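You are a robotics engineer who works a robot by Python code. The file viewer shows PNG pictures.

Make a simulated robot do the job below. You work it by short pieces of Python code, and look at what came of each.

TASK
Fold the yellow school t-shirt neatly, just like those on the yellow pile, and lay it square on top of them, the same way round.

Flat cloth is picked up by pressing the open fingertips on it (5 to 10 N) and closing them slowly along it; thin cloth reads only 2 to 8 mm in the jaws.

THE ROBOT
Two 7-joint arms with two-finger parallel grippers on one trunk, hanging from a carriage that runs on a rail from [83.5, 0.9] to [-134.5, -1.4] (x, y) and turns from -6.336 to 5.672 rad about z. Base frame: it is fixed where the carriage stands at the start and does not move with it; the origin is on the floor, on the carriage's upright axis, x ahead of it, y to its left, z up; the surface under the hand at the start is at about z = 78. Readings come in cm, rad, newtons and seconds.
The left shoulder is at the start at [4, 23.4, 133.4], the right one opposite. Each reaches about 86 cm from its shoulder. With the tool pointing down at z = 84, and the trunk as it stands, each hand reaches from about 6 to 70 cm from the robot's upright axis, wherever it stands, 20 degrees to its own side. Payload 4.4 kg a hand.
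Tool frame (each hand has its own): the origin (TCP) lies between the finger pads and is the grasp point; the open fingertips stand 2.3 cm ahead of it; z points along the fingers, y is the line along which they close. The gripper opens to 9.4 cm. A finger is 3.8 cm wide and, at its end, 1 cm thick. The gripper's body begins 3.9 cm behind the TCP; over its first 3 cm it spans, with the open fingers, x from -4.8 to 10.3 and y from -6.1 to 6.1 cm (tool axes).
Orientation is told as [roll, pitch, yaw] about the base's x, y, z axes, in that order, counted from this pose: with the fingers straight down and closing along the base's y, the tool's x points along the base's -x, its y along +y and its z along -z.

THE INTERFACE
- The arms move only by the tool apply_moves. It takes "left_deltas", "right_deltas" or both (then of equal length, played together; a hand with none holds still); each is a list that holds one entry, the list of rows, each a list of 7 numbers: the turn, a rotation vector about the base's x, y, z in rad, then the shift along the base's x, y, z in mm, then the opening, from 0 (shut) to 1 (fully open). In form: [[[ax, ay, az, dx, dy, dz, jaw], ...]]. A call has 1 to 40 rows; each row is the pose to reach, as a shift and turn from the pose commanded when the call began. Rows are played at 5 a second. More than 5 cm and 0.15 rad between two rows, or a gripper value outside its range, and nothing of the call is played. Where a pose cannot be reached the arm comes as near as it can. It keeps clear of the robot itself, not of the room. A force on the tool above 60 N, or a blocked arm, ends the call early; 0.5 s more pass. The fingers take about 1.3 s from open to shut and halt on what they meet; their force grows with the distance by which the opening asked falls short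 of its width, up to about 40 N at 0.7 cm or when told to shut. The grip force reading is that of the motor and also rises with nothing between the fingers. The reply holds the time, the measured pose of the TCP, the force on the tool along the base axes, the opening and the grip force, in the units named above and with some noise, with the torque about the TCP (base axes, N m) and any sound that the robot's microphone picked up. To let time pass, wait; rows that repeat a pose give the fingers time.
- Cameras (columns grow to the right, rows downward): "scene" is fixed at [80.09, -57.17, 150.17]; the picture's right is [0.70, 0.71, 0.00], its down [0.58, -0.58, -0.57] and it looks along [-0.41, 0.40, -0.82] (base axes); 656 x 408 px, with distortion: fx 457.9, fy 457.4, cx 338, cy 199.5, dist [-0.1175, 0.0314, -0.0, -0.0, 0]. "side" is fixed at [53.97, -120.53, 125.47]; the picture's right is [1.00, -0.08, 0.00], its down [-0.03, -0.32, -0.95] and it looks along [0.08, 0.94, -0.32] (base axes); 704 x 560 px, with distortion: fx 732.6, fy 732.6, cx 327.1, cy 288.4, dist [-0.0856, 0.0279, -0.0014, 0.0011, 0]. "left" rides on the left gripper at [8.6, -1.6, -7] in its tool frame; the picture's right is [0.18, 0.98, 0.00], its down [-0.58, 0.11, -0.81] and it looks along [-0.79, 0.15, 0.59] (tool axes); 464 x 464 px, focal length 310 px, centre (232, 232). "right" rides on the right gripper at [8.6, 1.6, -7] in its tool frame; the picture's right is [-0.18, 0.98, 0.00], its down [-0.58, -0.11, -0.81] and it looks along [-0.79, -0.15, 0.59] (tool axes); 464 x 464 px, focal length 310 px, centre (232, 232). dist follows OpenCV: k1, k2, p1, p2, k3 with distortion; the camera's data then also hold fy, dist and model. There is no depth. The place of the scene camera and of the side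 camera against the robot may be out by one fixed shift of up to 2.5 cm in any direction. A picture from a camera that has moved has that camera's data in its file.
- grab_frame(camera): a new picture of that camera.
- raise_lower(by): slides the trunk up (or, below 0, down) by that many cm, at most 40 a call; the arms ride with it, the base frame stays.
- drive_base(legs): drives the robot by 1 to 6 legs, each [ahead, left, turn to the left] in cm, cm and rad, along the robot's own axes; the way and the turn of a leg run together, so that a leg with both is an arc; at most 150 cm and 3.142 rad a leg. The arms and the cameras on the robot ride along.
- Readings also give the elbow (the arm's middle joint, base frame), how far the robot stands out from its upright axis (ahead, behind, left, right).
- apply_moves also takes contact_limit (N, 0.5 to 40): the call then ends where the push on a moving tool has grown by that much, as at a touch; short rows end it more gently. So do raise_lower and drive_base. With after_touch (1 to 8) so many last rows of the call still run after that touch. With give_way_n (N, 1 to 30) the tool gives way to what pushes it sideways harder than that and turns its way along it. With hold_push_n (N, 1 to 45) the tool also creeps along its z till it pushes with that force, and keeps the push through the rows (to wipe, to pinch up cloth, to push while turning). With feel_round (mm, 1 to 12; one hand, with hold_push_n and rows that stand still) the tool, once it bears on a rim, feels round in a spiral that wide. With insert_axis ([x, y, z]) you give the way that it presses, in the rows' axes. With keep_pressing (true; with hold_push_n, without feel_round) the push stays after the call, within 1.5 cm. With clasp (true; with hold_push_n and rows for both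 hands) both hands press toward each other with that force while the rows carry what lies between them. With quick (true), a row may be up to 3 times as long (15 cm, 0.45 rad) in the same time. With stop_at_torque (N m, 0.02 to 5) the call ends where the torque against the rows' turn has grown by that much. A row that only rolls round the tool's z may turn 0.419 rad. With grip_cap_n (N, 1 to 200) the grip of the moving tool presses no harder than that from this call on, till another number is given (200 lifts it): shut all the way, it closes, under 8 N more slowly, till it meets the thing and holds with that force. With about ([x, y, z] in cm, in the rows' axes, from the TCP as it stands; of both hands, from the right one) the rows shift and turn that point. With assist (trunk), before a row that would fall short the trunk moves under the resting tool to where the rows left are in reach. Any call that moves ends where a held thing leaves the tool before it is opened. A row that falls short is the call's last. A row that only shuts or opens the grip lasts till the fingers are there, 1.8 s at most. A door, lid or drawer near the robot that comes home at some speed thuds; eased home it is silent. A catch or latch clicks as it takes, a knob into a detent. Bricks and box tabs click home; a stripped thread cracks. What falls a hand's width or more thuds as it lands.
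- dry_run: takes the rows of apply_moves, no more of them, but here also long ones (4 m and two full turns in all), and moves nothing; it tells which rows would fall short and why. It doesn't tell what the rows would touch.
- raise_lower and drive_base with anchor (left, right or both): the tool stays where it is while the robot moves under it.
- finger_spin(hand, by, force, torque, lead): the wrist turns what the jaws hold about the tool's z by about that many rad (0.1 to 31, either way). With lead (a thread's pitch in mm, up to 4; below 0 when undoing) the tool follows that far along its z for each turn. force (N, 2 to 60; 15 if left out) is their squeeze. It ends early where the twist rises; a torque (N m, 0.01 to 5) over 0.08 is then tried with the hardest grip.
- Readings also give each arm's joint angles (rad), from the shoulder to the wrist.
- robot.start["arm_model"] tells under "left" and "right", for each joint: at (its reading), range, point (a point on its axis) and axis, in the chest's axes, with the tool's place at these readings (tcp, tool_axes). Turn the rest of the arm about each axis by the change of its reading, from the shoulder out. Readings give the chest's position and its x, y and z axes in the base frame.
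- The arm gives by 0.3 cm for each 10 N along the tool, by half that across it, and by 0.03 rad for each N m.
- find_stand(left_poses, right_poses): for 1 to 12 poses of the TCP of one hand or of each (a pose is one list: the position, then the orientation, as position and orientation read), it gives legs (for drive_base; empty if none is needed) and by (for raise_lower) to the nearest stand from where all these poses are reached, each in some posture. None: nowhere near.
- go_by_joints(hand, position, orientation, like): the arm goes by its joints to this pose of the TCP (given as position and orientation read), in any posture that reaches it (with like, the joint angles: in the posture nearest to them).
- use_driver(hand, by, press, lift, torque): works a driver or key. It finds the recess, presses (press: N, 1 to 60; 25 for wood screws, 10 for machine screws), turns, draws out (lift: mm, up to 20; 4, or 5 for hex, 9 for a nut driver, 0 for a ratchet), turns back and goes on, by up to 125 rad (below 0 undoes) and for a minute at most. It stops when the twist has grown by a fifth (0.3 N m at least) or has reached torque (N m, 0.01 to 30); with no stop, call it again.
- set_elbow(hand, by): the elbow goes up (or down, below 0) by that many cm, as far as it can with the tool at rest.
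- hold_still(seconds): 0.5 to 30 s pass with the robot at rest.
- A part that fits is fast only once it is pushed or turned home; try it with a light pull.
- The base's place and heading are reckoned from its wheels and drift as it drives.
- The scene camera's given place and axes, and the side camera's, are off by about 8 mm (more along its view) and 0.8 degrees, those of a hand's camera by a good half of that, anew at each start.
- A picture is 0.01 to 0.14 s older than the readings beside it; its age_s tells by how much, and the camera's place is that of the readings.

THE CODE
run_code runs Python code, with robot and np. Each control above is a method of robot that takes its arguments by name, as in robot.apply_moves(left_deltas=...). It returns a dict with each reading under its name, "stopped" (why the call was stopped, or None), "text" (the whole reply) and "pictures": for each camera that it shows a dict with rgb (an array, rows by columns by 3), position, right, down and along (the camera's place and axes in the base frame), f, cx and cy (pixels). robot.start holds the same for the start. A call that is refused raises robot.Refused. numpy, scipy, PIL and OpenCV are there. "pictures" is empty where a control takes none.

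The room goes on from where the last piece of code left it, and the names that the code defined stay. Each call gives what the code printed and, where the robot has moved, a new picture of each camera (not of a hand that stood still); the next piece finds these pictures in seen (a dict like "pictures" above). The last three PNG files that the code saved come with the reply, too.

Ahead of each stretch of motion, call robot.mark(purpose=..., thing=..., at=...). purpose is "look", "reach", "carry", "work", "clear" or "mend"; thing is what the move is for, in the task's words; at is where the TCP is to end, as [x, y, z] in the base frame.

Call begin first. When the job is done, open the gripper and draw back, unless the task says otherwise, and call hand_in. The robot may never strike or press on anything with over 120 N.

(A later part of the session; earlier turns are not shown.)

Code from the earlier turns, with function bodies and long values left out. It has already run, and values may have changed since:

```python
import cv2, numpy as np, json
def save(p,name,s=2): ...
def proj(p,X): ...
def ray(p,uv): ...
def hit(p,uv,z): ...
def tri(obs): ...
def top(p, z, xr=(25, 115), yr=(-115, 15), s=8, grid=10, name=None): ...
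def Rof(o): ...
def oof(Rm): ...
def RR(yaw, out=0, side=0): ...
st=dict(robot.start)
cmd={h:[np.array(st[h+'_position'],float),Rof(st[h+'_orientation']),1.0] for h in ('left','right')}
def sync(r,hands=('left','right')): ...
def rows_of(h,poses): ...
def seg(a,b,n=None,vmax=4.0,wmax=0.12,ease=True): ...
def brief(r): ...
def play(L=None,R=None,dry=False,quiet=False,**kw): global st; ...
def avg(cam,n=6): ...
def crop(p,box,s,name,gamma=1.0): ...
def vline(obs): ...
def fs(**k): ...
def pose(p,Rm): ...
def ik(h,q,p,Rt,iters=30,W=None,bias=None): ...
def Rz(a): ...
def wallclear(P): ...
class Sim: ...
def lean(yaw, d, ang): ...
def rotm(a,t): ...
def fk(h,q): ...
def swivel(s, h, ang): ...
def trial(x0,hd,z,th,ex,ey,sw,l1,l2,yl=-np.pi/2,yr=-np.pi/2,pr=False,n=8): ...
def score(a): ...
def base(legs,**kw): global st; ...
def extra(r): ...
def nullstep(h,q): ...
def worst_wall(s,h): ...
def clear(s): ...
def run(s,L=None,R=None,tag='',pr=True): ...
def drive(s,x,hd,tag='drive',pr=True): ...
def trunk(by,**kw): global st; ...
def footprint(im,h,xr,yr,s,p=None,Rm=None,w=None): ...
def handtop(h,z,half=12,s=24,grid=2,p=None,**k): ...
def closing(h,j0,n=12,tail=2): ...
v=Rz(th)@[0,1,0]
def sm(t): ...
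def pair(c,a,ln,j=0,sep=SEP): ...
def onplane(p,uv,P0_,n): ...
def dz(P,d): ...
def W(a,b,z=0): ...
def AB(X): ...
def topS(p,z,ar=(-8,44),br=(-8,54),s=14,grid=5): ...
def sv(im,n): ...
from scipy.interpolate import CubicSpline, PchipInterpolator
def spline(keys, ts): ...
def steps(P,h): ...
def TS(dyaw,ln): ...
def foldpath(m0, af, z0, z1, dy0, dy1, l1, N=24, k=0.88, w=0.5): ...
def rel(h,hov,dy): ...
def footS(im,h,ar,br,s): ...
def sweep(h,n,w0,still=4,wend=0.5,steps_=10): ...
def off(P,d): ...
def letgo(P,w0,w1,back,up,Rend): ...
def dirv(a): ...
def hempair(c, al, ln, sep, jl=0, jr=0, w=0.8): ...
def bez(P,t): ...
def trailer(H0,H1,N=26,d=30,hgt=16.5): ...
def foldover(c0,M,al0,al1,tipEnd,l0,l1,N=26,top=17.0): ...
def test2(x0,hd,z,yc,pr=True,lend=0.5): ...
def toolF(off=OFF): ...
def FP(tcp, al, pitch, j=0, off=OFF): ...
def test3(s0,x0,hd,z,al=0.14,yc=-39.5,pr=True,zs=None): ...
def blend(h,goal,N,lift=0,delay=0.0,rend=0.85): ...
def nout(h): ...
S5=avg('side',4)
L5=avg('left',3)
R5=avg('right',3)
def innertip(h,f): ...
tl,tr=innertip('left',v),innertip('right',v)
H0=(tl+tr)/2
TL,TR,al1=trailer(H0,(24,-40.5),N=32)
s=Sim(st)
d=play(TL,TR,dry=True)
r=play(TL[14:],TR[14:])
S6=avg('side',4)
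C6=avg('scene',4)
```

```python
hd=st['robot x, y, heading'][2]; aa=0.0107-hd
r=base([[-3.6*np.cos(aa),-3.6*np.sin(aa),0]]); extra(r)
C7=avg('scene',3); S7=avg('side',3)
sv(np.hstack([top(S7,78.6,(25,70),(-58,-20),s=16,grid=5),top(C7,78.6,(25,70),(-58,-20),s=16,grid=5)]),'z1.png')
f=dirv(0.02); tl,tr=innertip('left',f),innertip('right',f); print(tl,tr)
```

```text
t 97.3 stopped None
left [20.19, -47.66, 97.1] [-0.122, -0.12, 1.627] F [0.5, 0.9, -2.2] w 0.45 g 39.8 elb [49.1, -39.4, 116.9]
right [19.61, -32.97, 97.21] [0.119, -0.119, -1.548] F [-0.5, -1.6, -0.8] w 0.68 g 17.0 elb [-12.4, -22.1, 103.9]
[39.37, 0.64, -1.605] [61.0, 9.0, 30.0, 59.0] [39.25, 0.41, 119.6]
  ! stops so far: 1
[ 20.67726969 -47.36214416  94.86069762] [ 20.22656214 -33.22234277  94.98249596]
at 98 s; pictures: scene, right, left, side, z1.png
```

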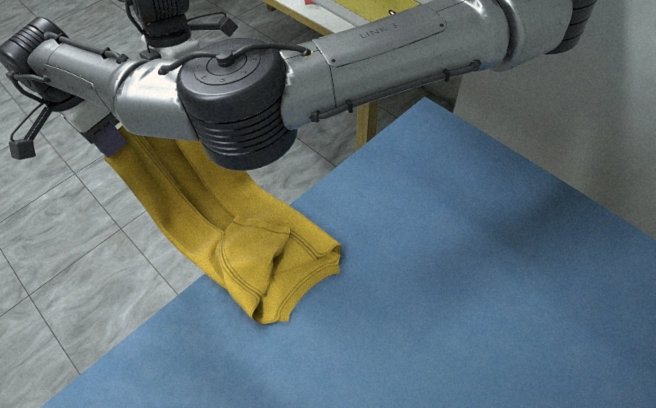

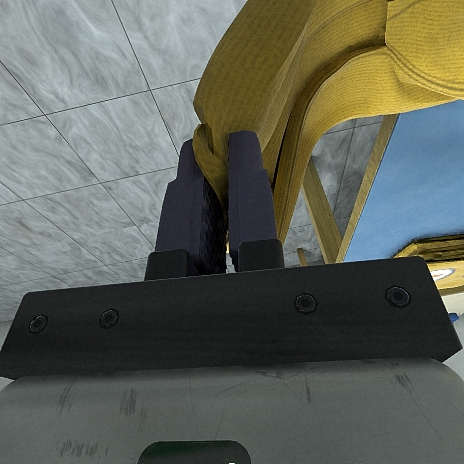

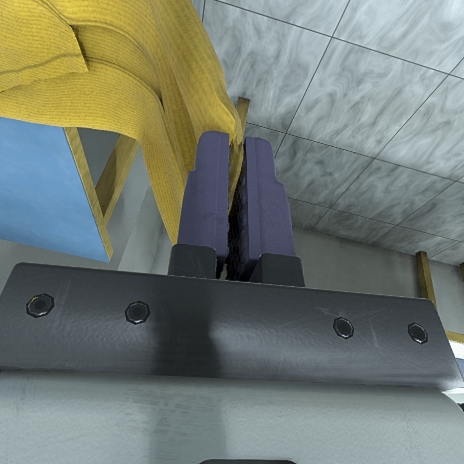

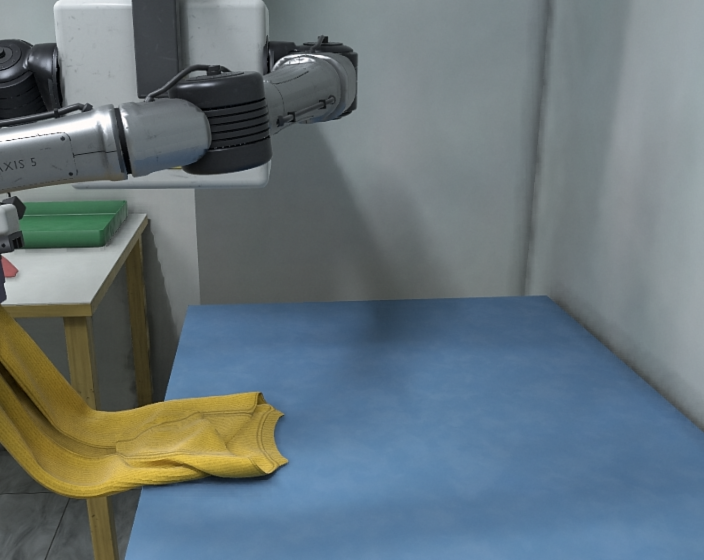

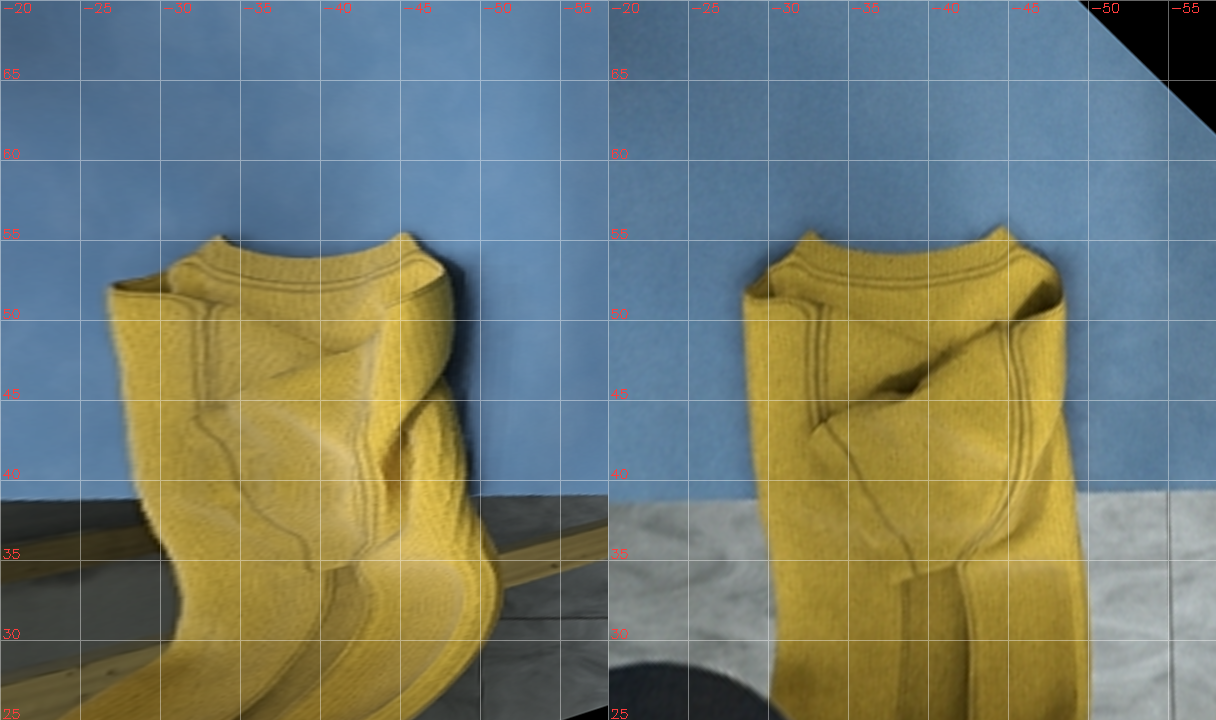

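```python
c0=(tl+tr)/2; HS=np.linalg.norm(tl-tr)
keys=np.array([[c0[0],c0[1],c0[2]],[24.0,-40.0,98.8],[30.0,-39.6,102.2],[37.0,-39.2,103.2],[44.0,-39.0,100.0],[48.5,-38.8,93.5],[50.0,-38.8,86.5],[49.6,-38.8,81.6]])
ts=[0,5,10,15,20,25,30,35]; cs=CubicSpline(ts,keys,bc_type=((1,(keys[1]-keys[0])/8),(1,(keys[-1]-keys[-2])/7)))
FL=[];FR=[]
for t in range(1,36):
    a,b=hempair(cs(t),0.035,-0.12+0.67*sm((t-4)/28),HS,w=0.55); FL.append(a); FR.append(b)
print(steps(FL,'left'),steps(FR,'right'))
s=Sim(st); s.run(FL,FR,'fold'); d=play(FL,FR,dry=True)
```

```text
(np.float64(1.7), np.float64(0.036)) (np.float64(1.7), np.float64(0.036))
fold       err 0.0 wall/arms/trunk/table/worstwall [16.  4.  8. 13. 16.] lim (0.16, 2) (0.03, 4) elb [ 86. -30. 106.] [ 29. -36. 110.]
every row is in reach
at 98 s; pictures: scene, side
```

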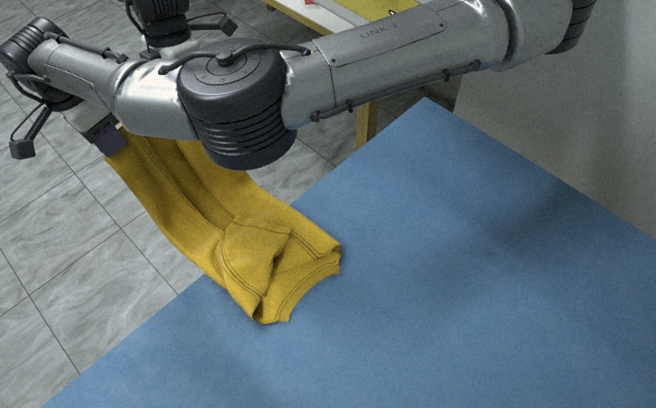

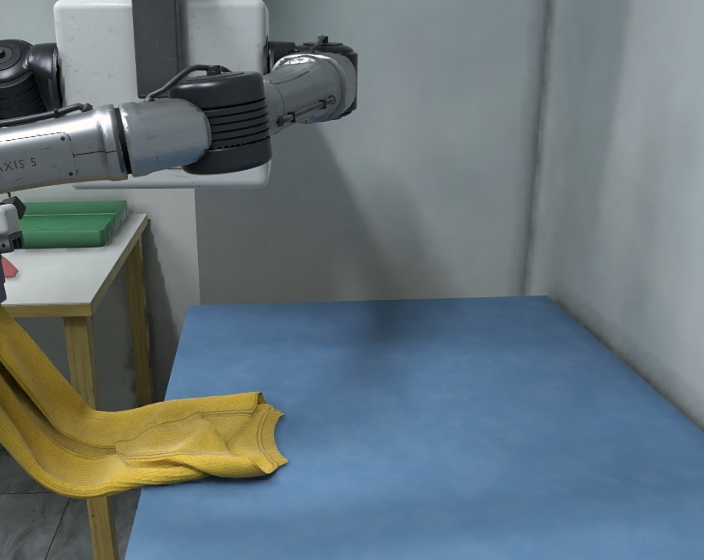

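```python
robot.mark(purpose="work",thing="yellow t-shirt",at=[float(x) for x in FL[-1][0]])
r=play(FL[:21],FR[:21]); extra(r)
C7=avg('scene',3); S7=avg('side',3)
sv(np.hstack([top(S7,78.6,(25,70),(-58,-20),s=16,grid=5),top(C7,78.6,(25,70),(-58,-20),s=16,grid=5)]),'z1.png')
```

```text
t 102.5 stopped None
left [45.84, -46.28, 101.12] [0.323, -0.11, 1.569] F [0.4, 0.5, -2.4] w 0.43 g 39.8 elb [81.6, -36.5, 115.4]
right [45.35, -31.59, 101.12] [-0.321, -0.115, -1.496] F [-1.4, 0.5, 0.8] w 0.66 g 16.6 elb [20.1, -39.89, 123.21]
  ! stops so far: 1
at 103 s; pictures: scene, right, left, side, z1.png
```

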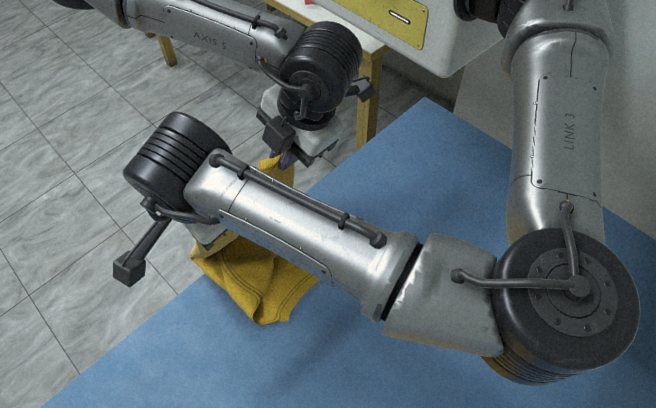

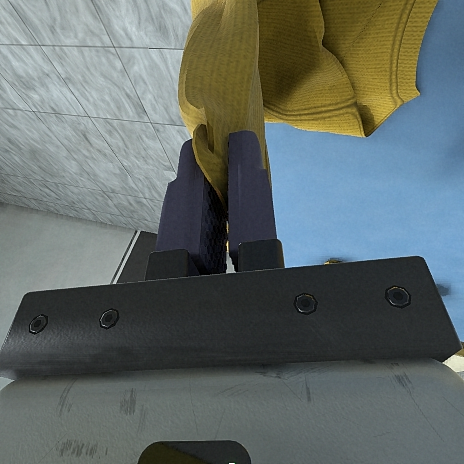

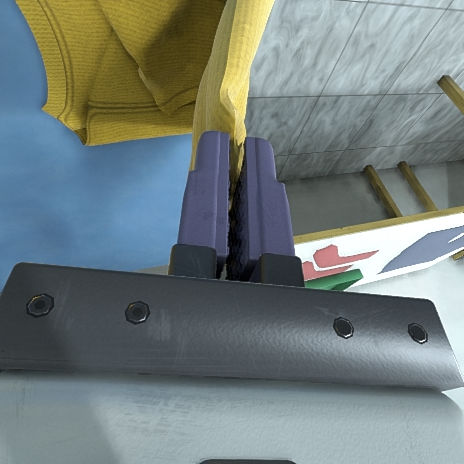

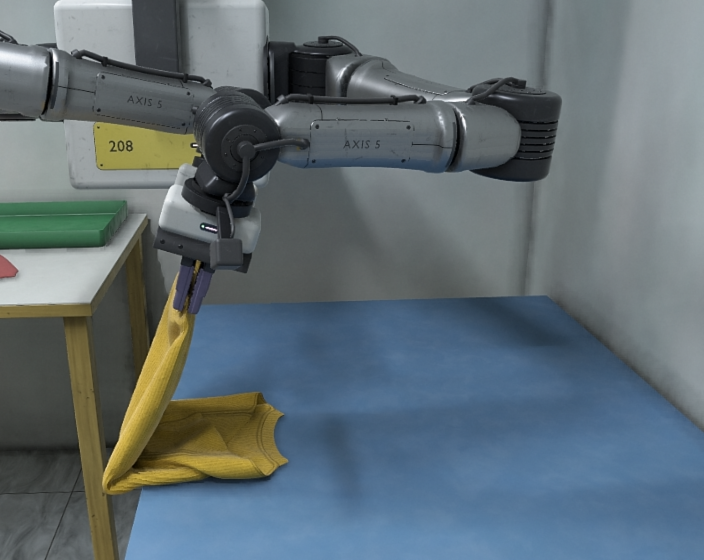

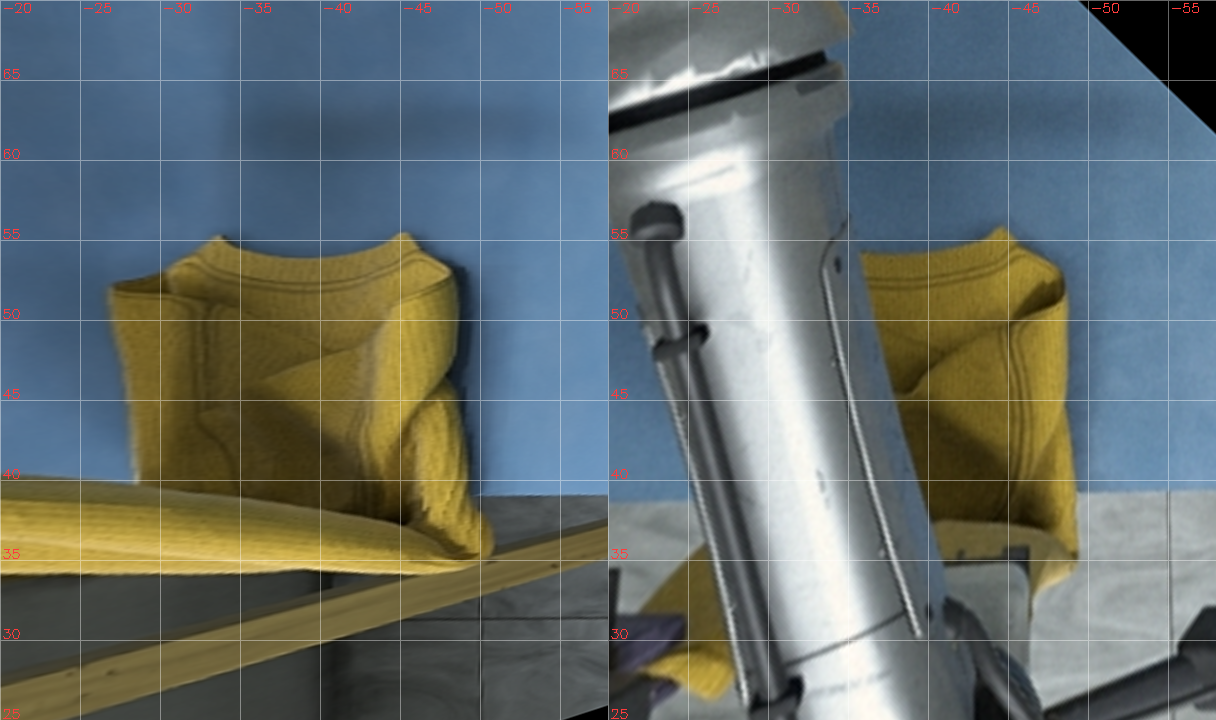

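```python
r=play(FL[21:27],FR[21:27]); extra(r)
S7=avg('side',3); crop(S7,(40,300,340,540),4,'z1.png',0.8)
print('collar tips',hit(S7,(288,463),78.6),hit(S7,(284,414),78.6))
```

```text
t 104.9 stopped None
left [50.54, -46.08, 92.71] [0.499, -0.106, 1.55] F [0.5, 0.4, -1.2] w 0.43 g 40.3 elb [86.6, -31.8, 110.4]
right [49.97, -31.37, 92.75] [-0.496, -0.105, -1.477] F [0.0, -1.7, 3.3] w 0.63 g 15.2 elb [28.1, -38.2, 118.0]
  ! stops so far: 1
collar tips [ 55.51448114 -45.77563743  78.6       ] [ 55.37835223 -33.69864364  78.6       ]
at 106 s; pictures: scene, right, left, side, z1.png
```

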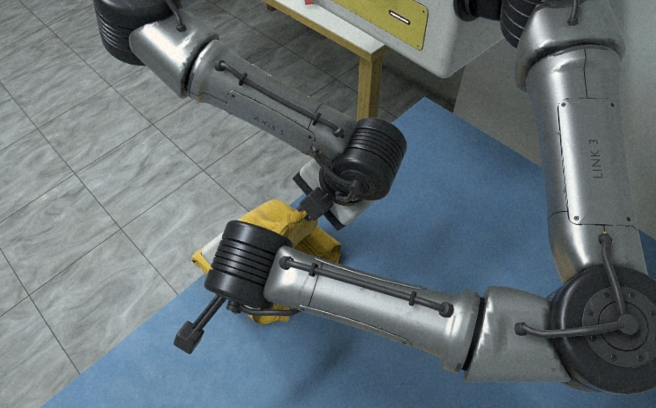

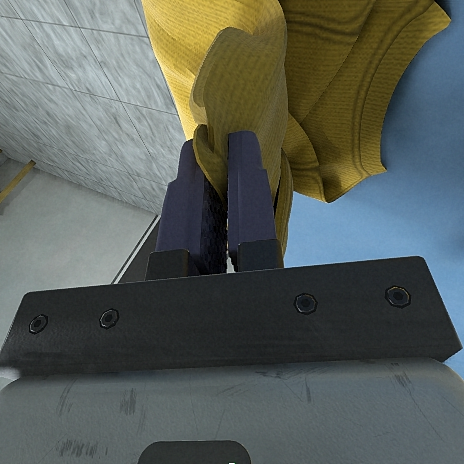

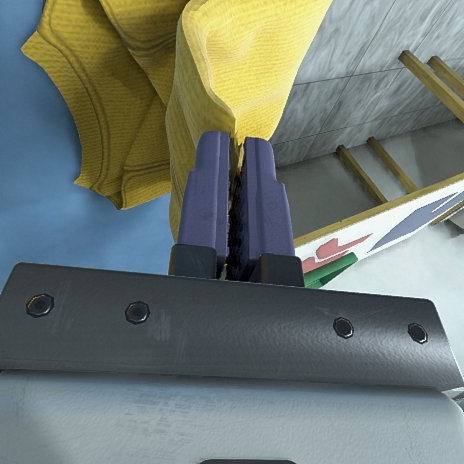

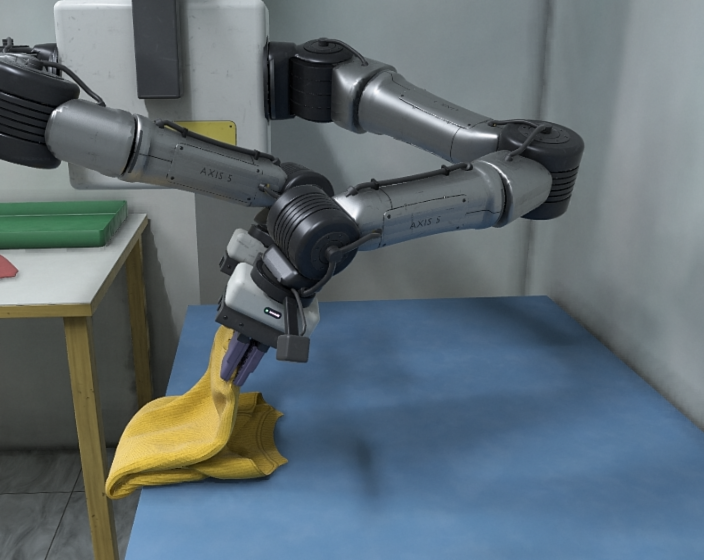

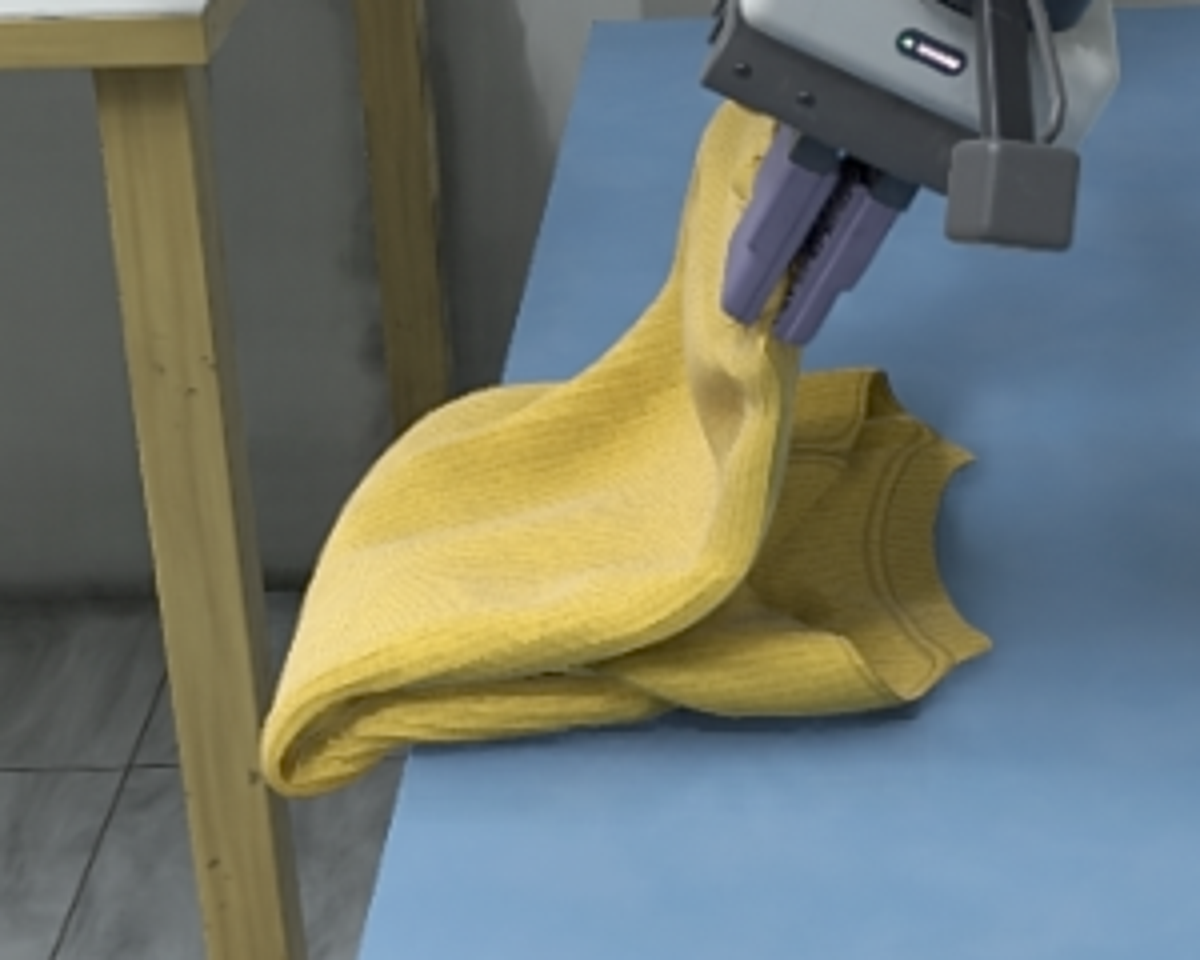

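```python
def tippath(keys,ts,al=0.035):
    f_=PchipInterpolator(ts,np.array(keys,float)); L_=[];R_=[]
    for t in range(1,ts[-1]+1):
        y=f_(t); a,b=hempair(y[:3],al,y[3],HS,w=0.55); L_.append(a); R_.append(b)
    return L_,R_
k0=list(cs(27))+[-0.12+0.67*sm(23/28)]
Lp,Rp=tippath([k0,[51.8,-38.8,86,0.42],[52.0,-38.8,80.8,0.3]],[0,5,11])
robot.mark(purpose="mend",thing="yellow t-shirt",at=[float(x) for x in Lp[-1][0]+[5.5,0,-1]])
s=Sim(st); s.run(Lp,Rp,'down')
DL=[Lp[-1]]*6+[(Lp[-1][0]+[5.5*sm(i/10),0,0],Lp[-1][1],0) for i in range(1,11)]
DR=[Rp[-1]]*6+[(Rp[-1][0]+[5.5*sm(i/10),0,0],Rp[-1][1],0) for i in range(1,11)]
s.run(DL,DR,'drag'); d=play(Lp+DL,Rp+DR,dry=True)
if 'every row' in d['text']:
    r=play(Lp,Rp,contact_limit=10); extra(r)
S7=avg('side',3); crop(S7,(40,300,340,540),4,'z1.png',0.8)
```

```text
down       err 0.0 wall/arms/trunk/table/worstwall [16.  4.  9. 14. 16.] lim (0.61, 4) (0.09, 2) elb [ 85. -32. 107.] [ 26. -36. 107.]
drag       err 0.0 wall/arms/trunk/table/worstwall [14.  4.  7. 14. 15.] lim (0.71, 4) (0.05, 2) elb [ 88. -30. 109.] [ 30. -34. 104.]
every row is in reach
t 111.1 stopped None
left [52.6, -46.14, 83.07] [0.304, -0.115, 1.571] F [2.2, 0.1, -1.9] w 0.43 g 40.4 elb [84.7, -32.1, 107.2]
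right [52.13, -31.41, 83.09] [-0.305, -0.113, -1.496] F [1.5, -2.5, 3.2] w 0.63 g 14.9 elb [27.5, -37.2, 110.4]
  ! stops so far: 1
at 111 s; pictures: scene, right, left, side, z1.png
```

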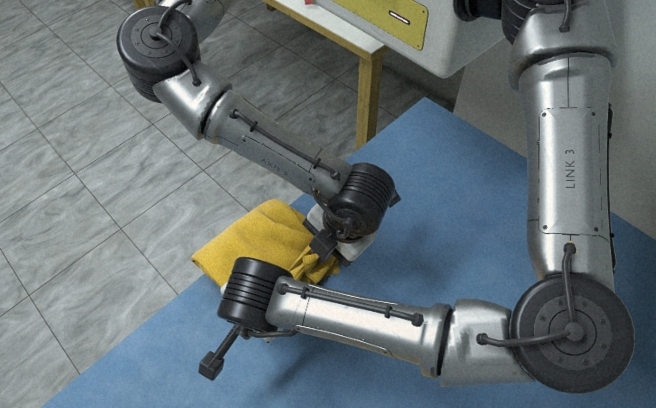

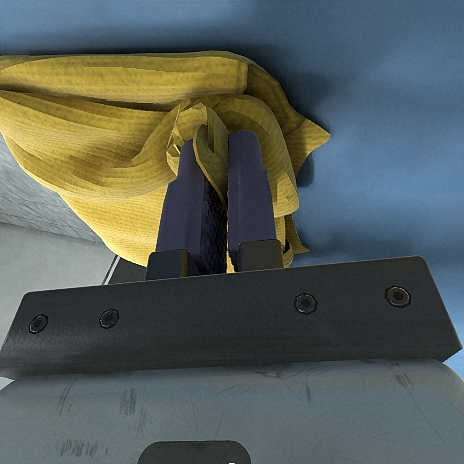

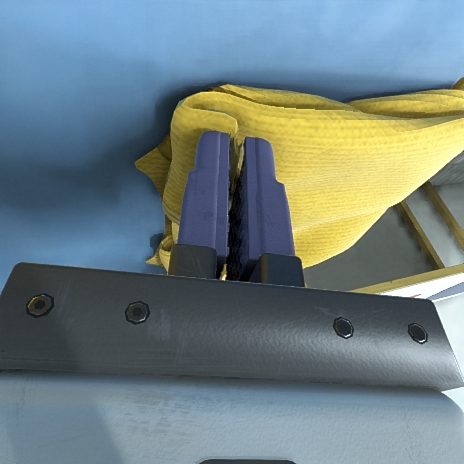

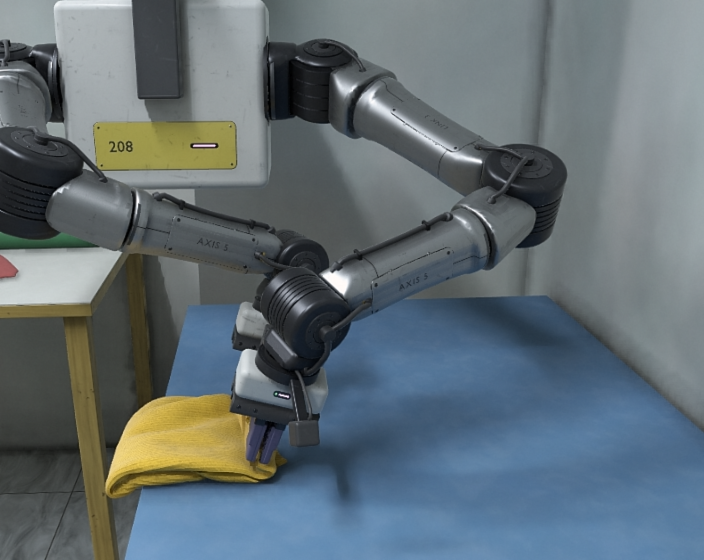

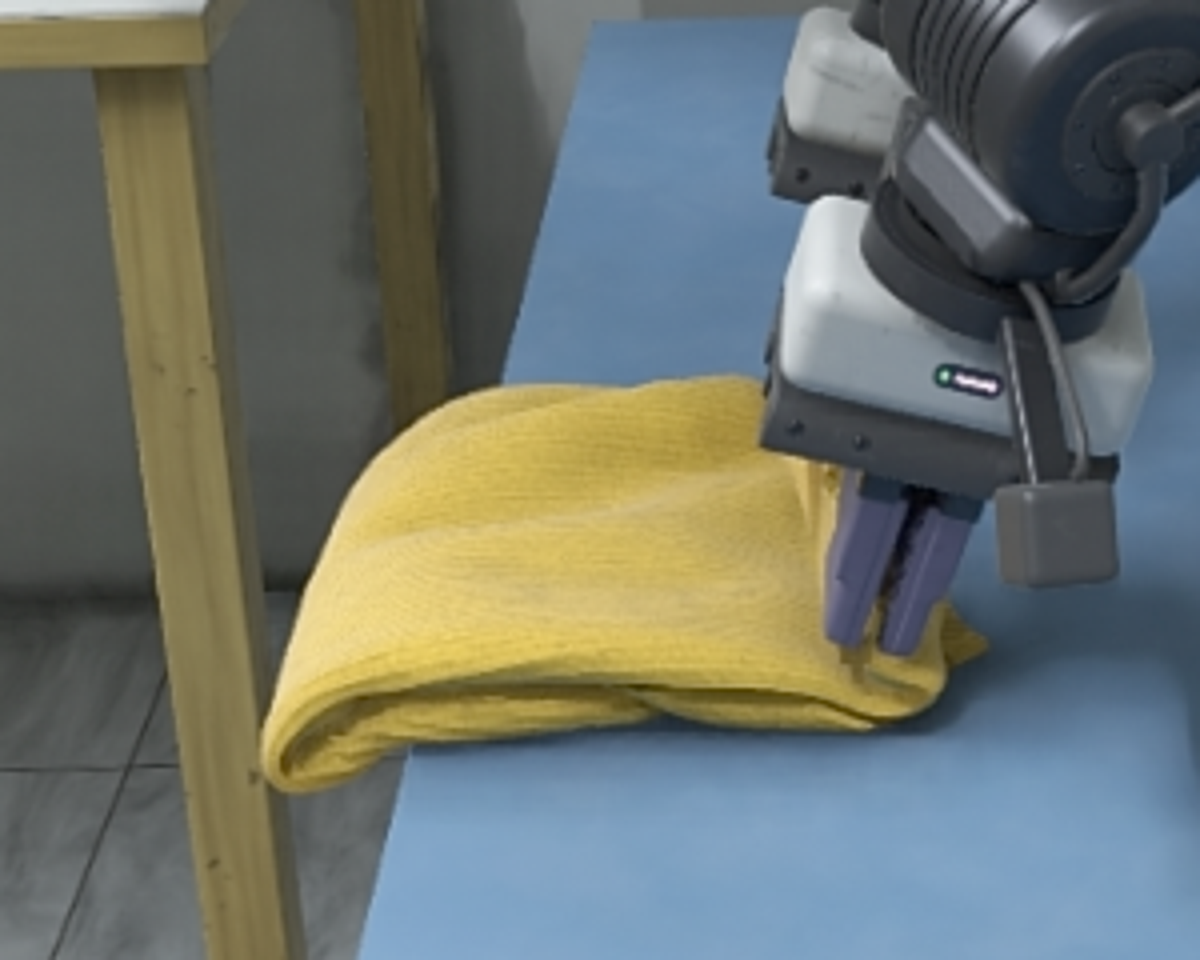

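```python
r=play(DL,DR,hold_push_n=6); extra(r)
S7=avg('side',3); crop(S7,(80,300,380,540),4,'z1.png',0.8)
```

```text
t 115.1 stopped None
left [57.1, -46.05, 81.23] [0.312, -0.108, 1.569] F [-3.2, 0.9, 9.9] w 0.43 g 40.5 elb [87.4, -29.7, 107.0]
right [57.0, -31.71, 81.48] [-0.305, -0.113, -1.496] F [-2.4, -2.4, 5.1] w 0.65 g 15.6 elb [31.8, -34.9, 108.7]
  ! stops so far: 1
at 115 s; pictures: scene, right, left, side, z1.png
```

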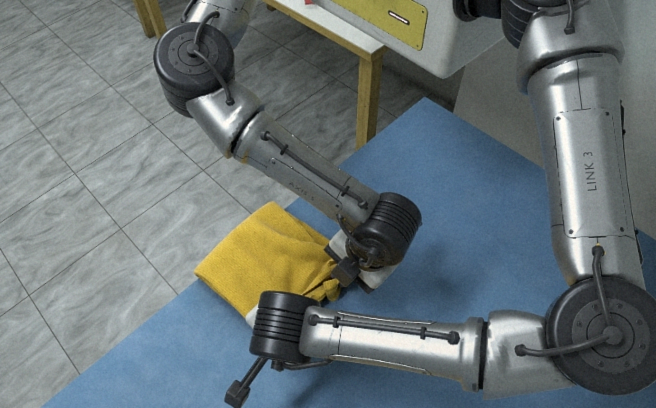

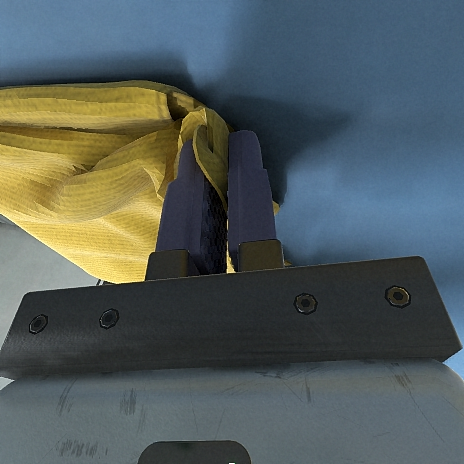

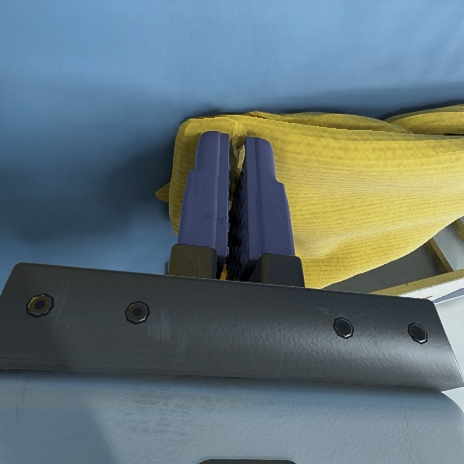

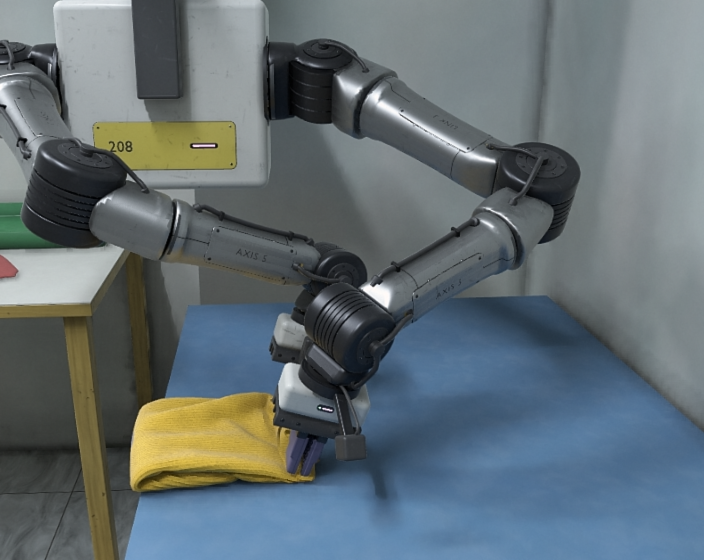

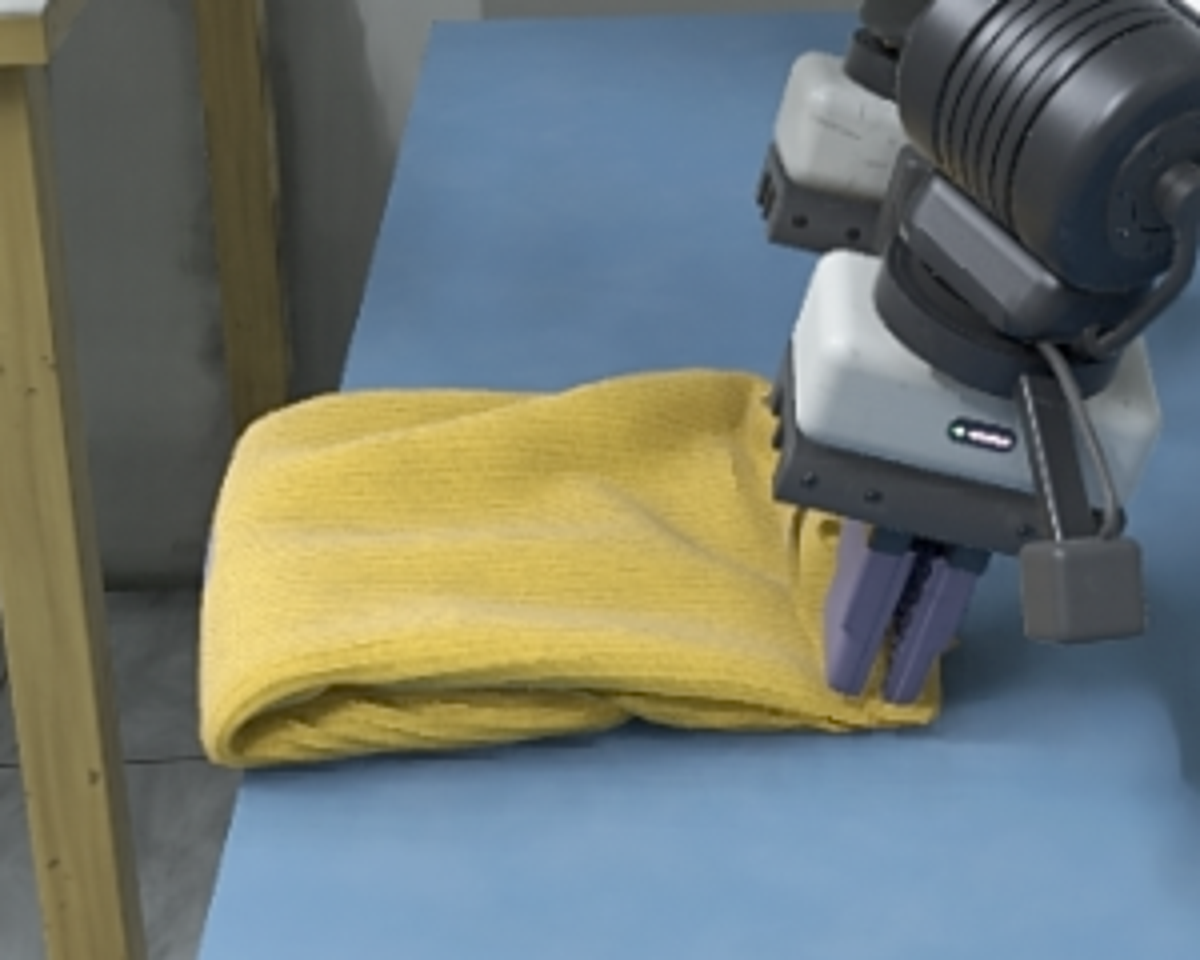

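```python
f=dirv(0.035); tl,tr=innertip('left',f),innertip('right',f); c0=(tl+tr)/2; print(tl,tr)
Lp,Rp=tippath([list(c0)+[0.3],[55.0,-38.8,85,0.35],[47.5,-38.9,94.5,0.3],[37,-39.1,99,0.1],[28,-39.3,96.8,-0.08],[23,-39.4,91,-0.12]],[0,5,11,17,23,29])
print(steps(Lp,'left'),steps(Rp,'right'))
s=Sim(st); s.run(Lp,Rp,'open'); d=play(Lp,Rp,dry=True)
robot.mark(purpose="mend",thing="yellow t-shirt",at=[float(x) for x in Lp[-1][0]])
if 'every row' in d['text']:
    r=play(Lp,Rp); extra(r); sync(r)
C7=avg('scene',3); S7=avg('side',3)
sv(np.hstack([top(S7,78.6,(25,70),(-58,-20),s=16,grid=5),top(C7,78.6,(25,70),(-58,-20),s=16,grid=5)]),'z1.png')
```

```text
[ 56.59904337 -45.80603758  78.98818159] [ 56.63969834 -31.99610645  79.20317089]
(np.float64(2.3), np.float64(0.04)) (np.float64(2.3), np.float64(0.04))
open       err 0.0 wall/arms/trunk/table/worstwall [15.  4.  8. 13. 15.] lim (0.23, 2) (0.02, 2) elb [ 52. -40. 114.] [-12. -27. 114.]
every row is in reach
t 121.6 stopped None
left [23.0, -46.51, 92.64] [-0.126, -0.127, 1.623] F [0.7, 1.9, -1.6] w 0.43 g 40.5 elb [52.2, -40.0, 113.4]
right [22.29, -32.01, 93.11] [0.12, -0.115, -1.552] F [0.0, -0.7, 1.4] w 0.61 g 15.2 elb [-11.9, -27.7, 114.0]
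  ! stops so far: 1
at 122 s; pictures: scene, right, left, side, z1.png
```

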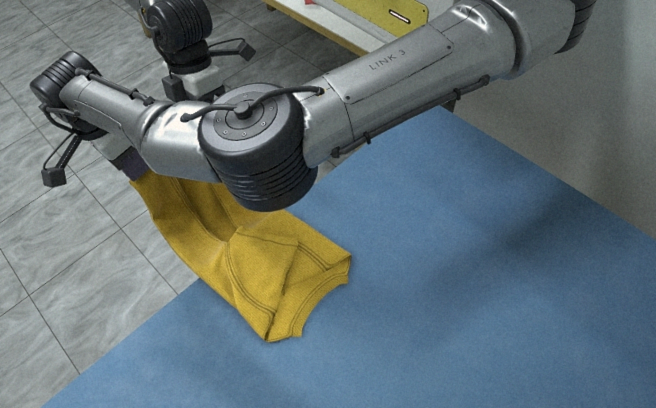

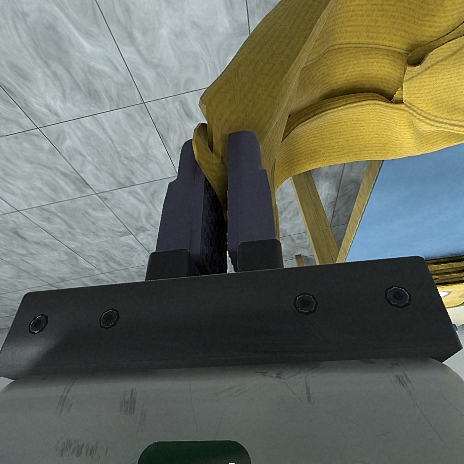

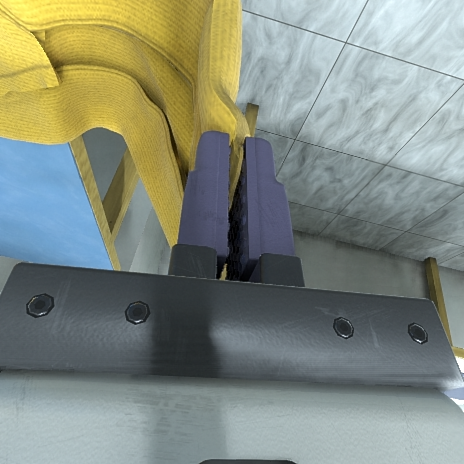

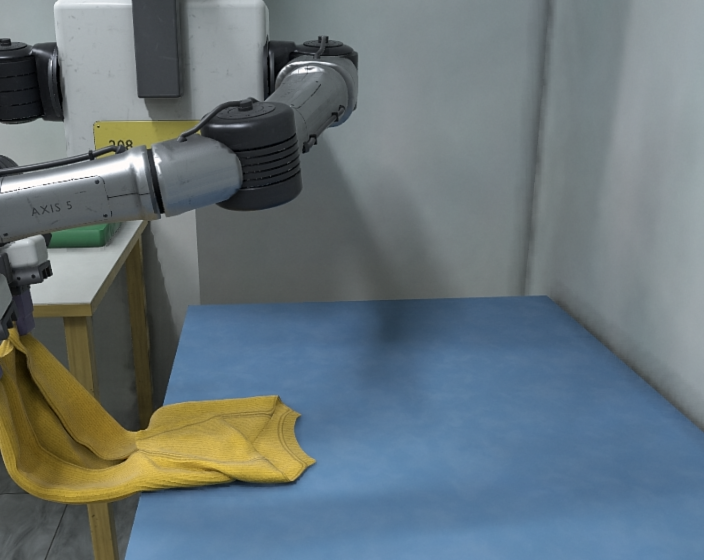

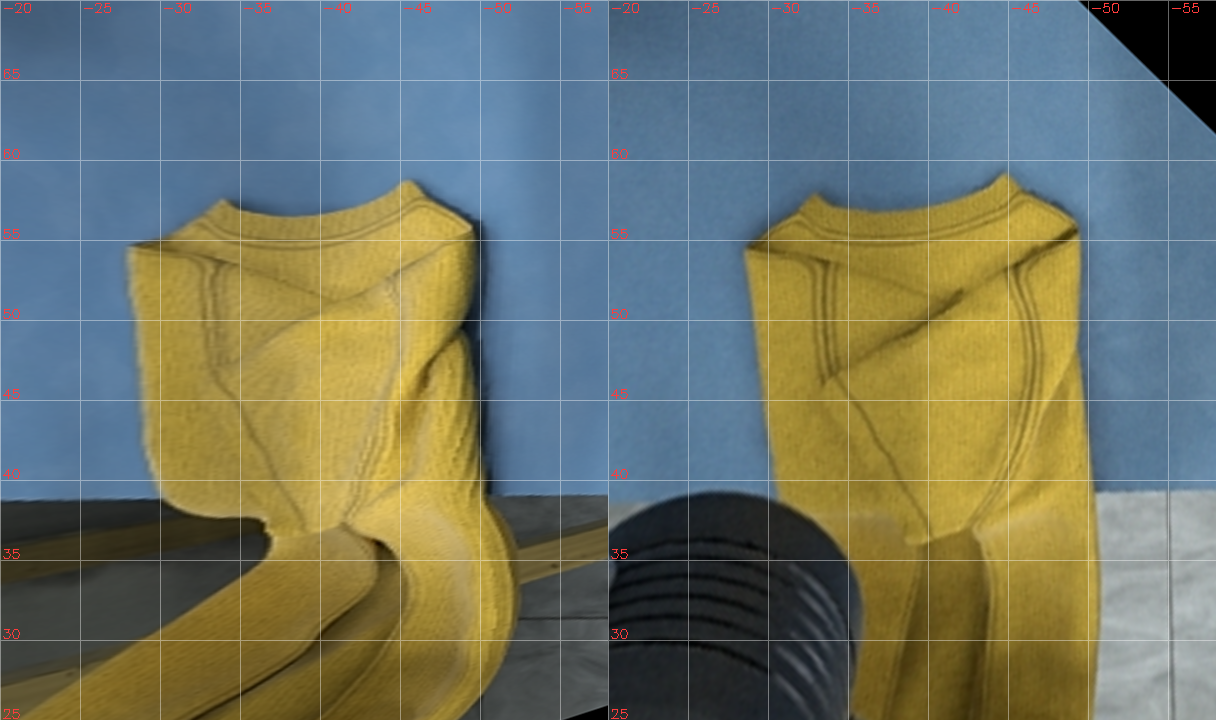

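```python
crop(S7,(0,310,330,530),4,'z1.png',0.8)
L7=avg('left',2); R7=avg('right',2)
sv(np.hstack([cv2.resize(L7['rgb'][0:280,0:260],None,fx=3,fy=3,interpolation=cv2.INTER_CUBIC),cv2.resize(R7['rgb'][0:280,190:464],None,fx=3,fy=3,interpolation=cv2.INTER_CUBIC)]),'z2.png')
for nm,uv,yy in (('near edge low',(85,503),-50),('near bend',(20,485),-50),('far kink',(135,432),-31),('far edge',(162,405),-30.3)):
    print(nm,onplane(S7,uv,np.array([0,yy,0.]),np.array([0,1.,0])).round(1))
```

```text
near edge low [ 32.6 -50.   77. ]
near bend [ 25.8 -50.   79.6]
far kink [ 35.  -31.   75.2]
far edge [ 38.9 -30.3  78.8]
at 122 s; pictures: z1.png, z2.png
```

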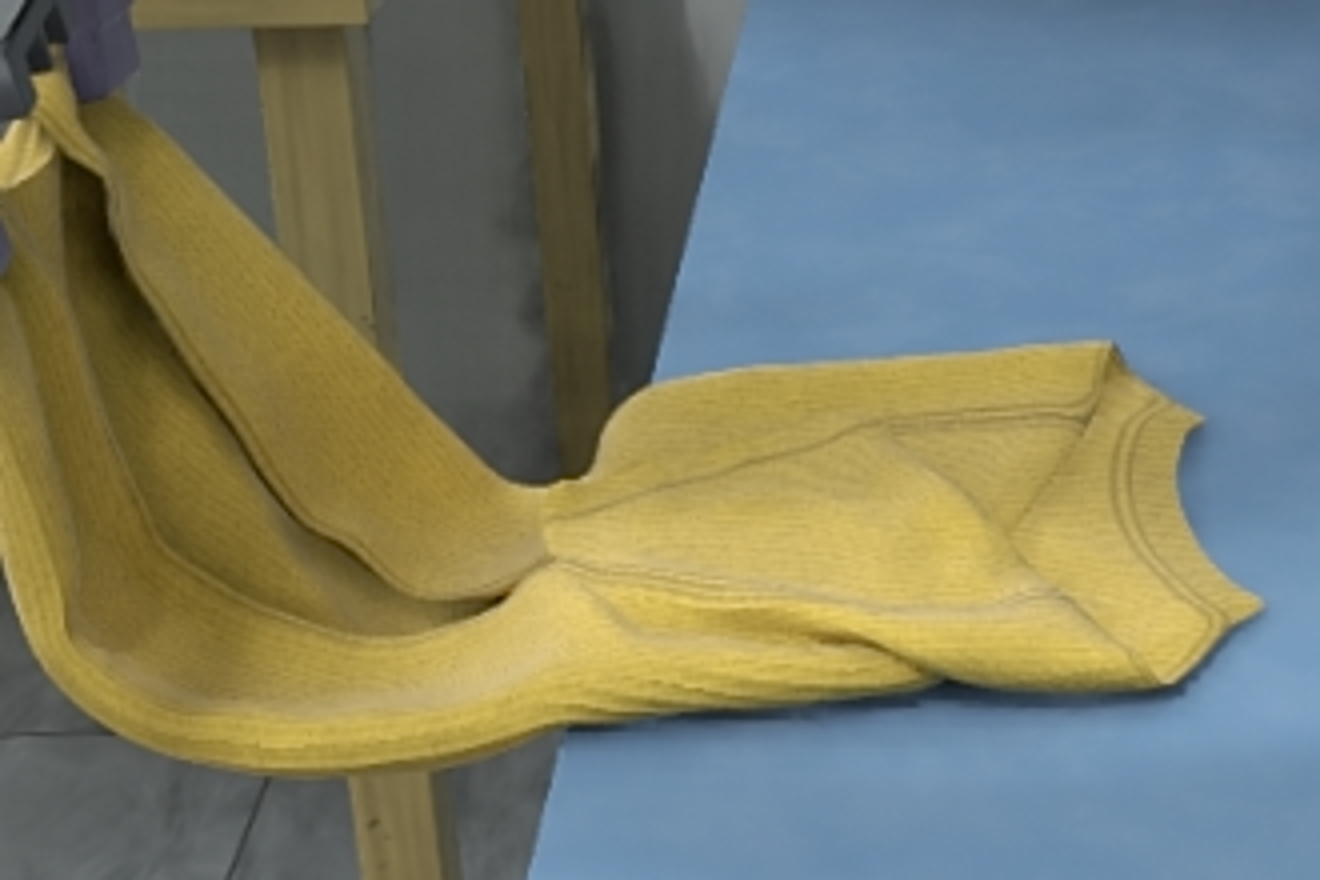

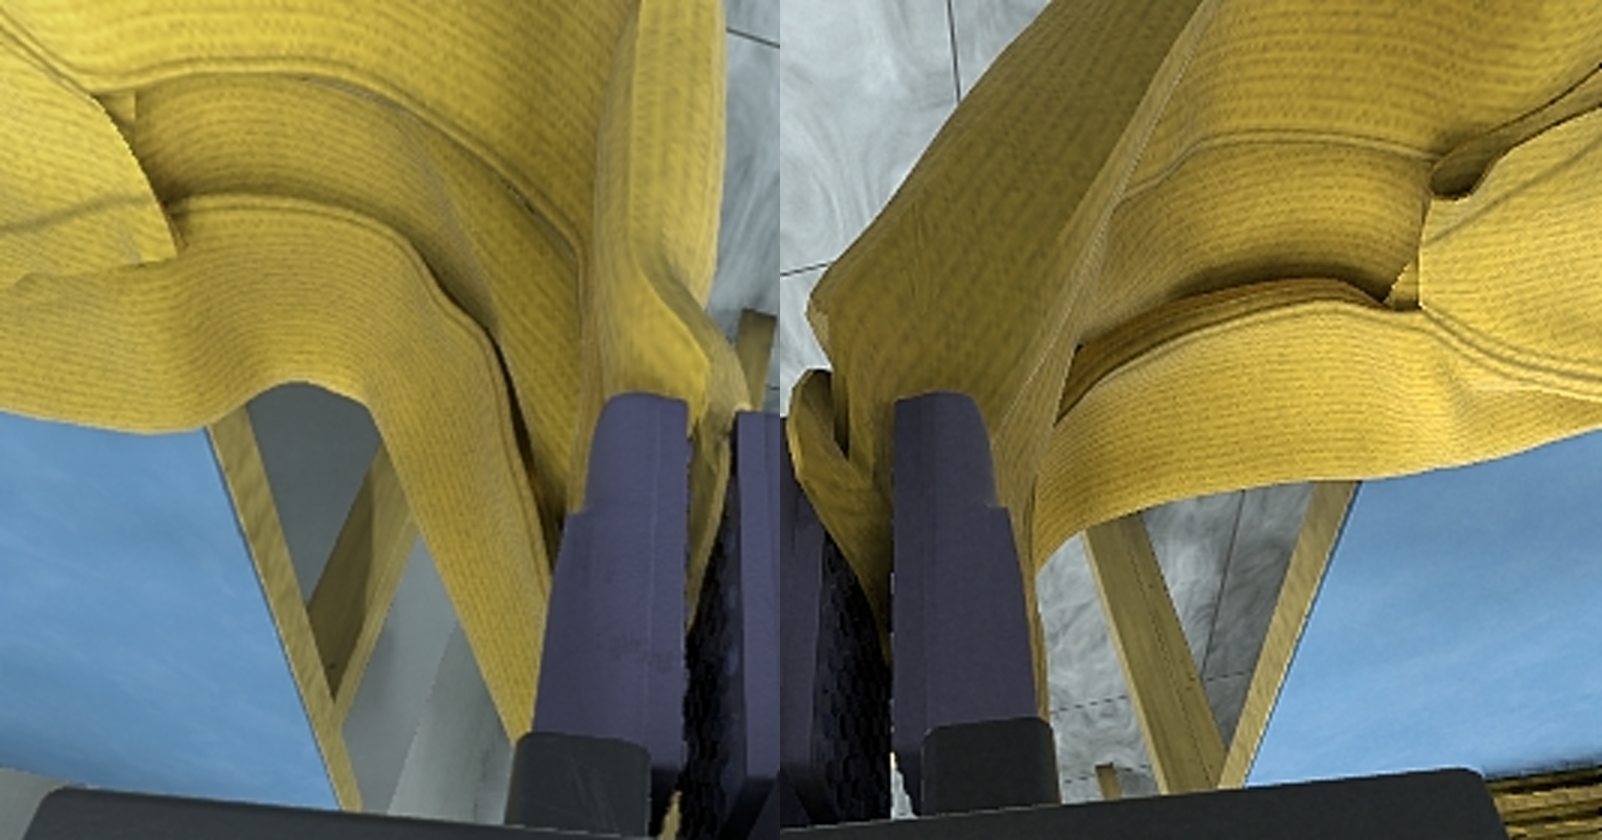

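```python
f=dirv(0.035); tl,tr=innertip('left',f),innertip('right',f); c0=(tl+tr)/2; HS=14.3
K2=[list(c0)+[-0.12],[28,-40.6,95.0,-0.05],[34,-41.0,96.0,0.1],[41,-40.6,94.3,0.32],[47.3,-40.2,89.5,0.52],[51.2,-39.9,84.8,0.62],[52.3,-39.8,82.0,0.65]]
FL,FR=tippath(K2,[0,5,10,15,20,25,29],al=0.07)
print(steps(FL,'left'),steps(FR,'right'))
s=Sim(st); s.run(FL,FR,'fold'); d=play(FL,FR,dry=True)
robot.mark(purpose="work",thing="yellow t-shirt",at=[float(x) for x in FL[-1][0]])
if 'every row' in d['text']:
    r=play(FL[:18],FR[:18]); extra(r)
S7=avg('side',3); crop(S7,(40,300,340,540),4,'z1.png',0.8)
```

```text
(np.float64(1.8), np.float64(0.047)) (np.float64(1.8), np.float64(0.047))
fold       err 0.0 wall/arms/trunk/table/worstwall [15.  4.  7. 12. 15.] lim (0.27, 2) (0.0, 2) elb [ 88. -28. 105.] [ 32. -34. 108.]
every row is in reach
t 125.9 stopped None
left [46.32, -47.68, 93.81] [0.445, -0.108, 1.59] F [1.3, 0.3, -1.4] w 0.43 g 39.9 elb [82.6, -34.8, 110.0]
right [45.29, -32.79, 93.8] [-0.449, -0.112, -1.45] F [-1.4, 0.1, 4.2] w 0.6 g 14.1 elb [22.2, -39.69, 117.7]
  ! stops so far: 1
at 126 s; pictures: scene, right, left, side, z1.png
```

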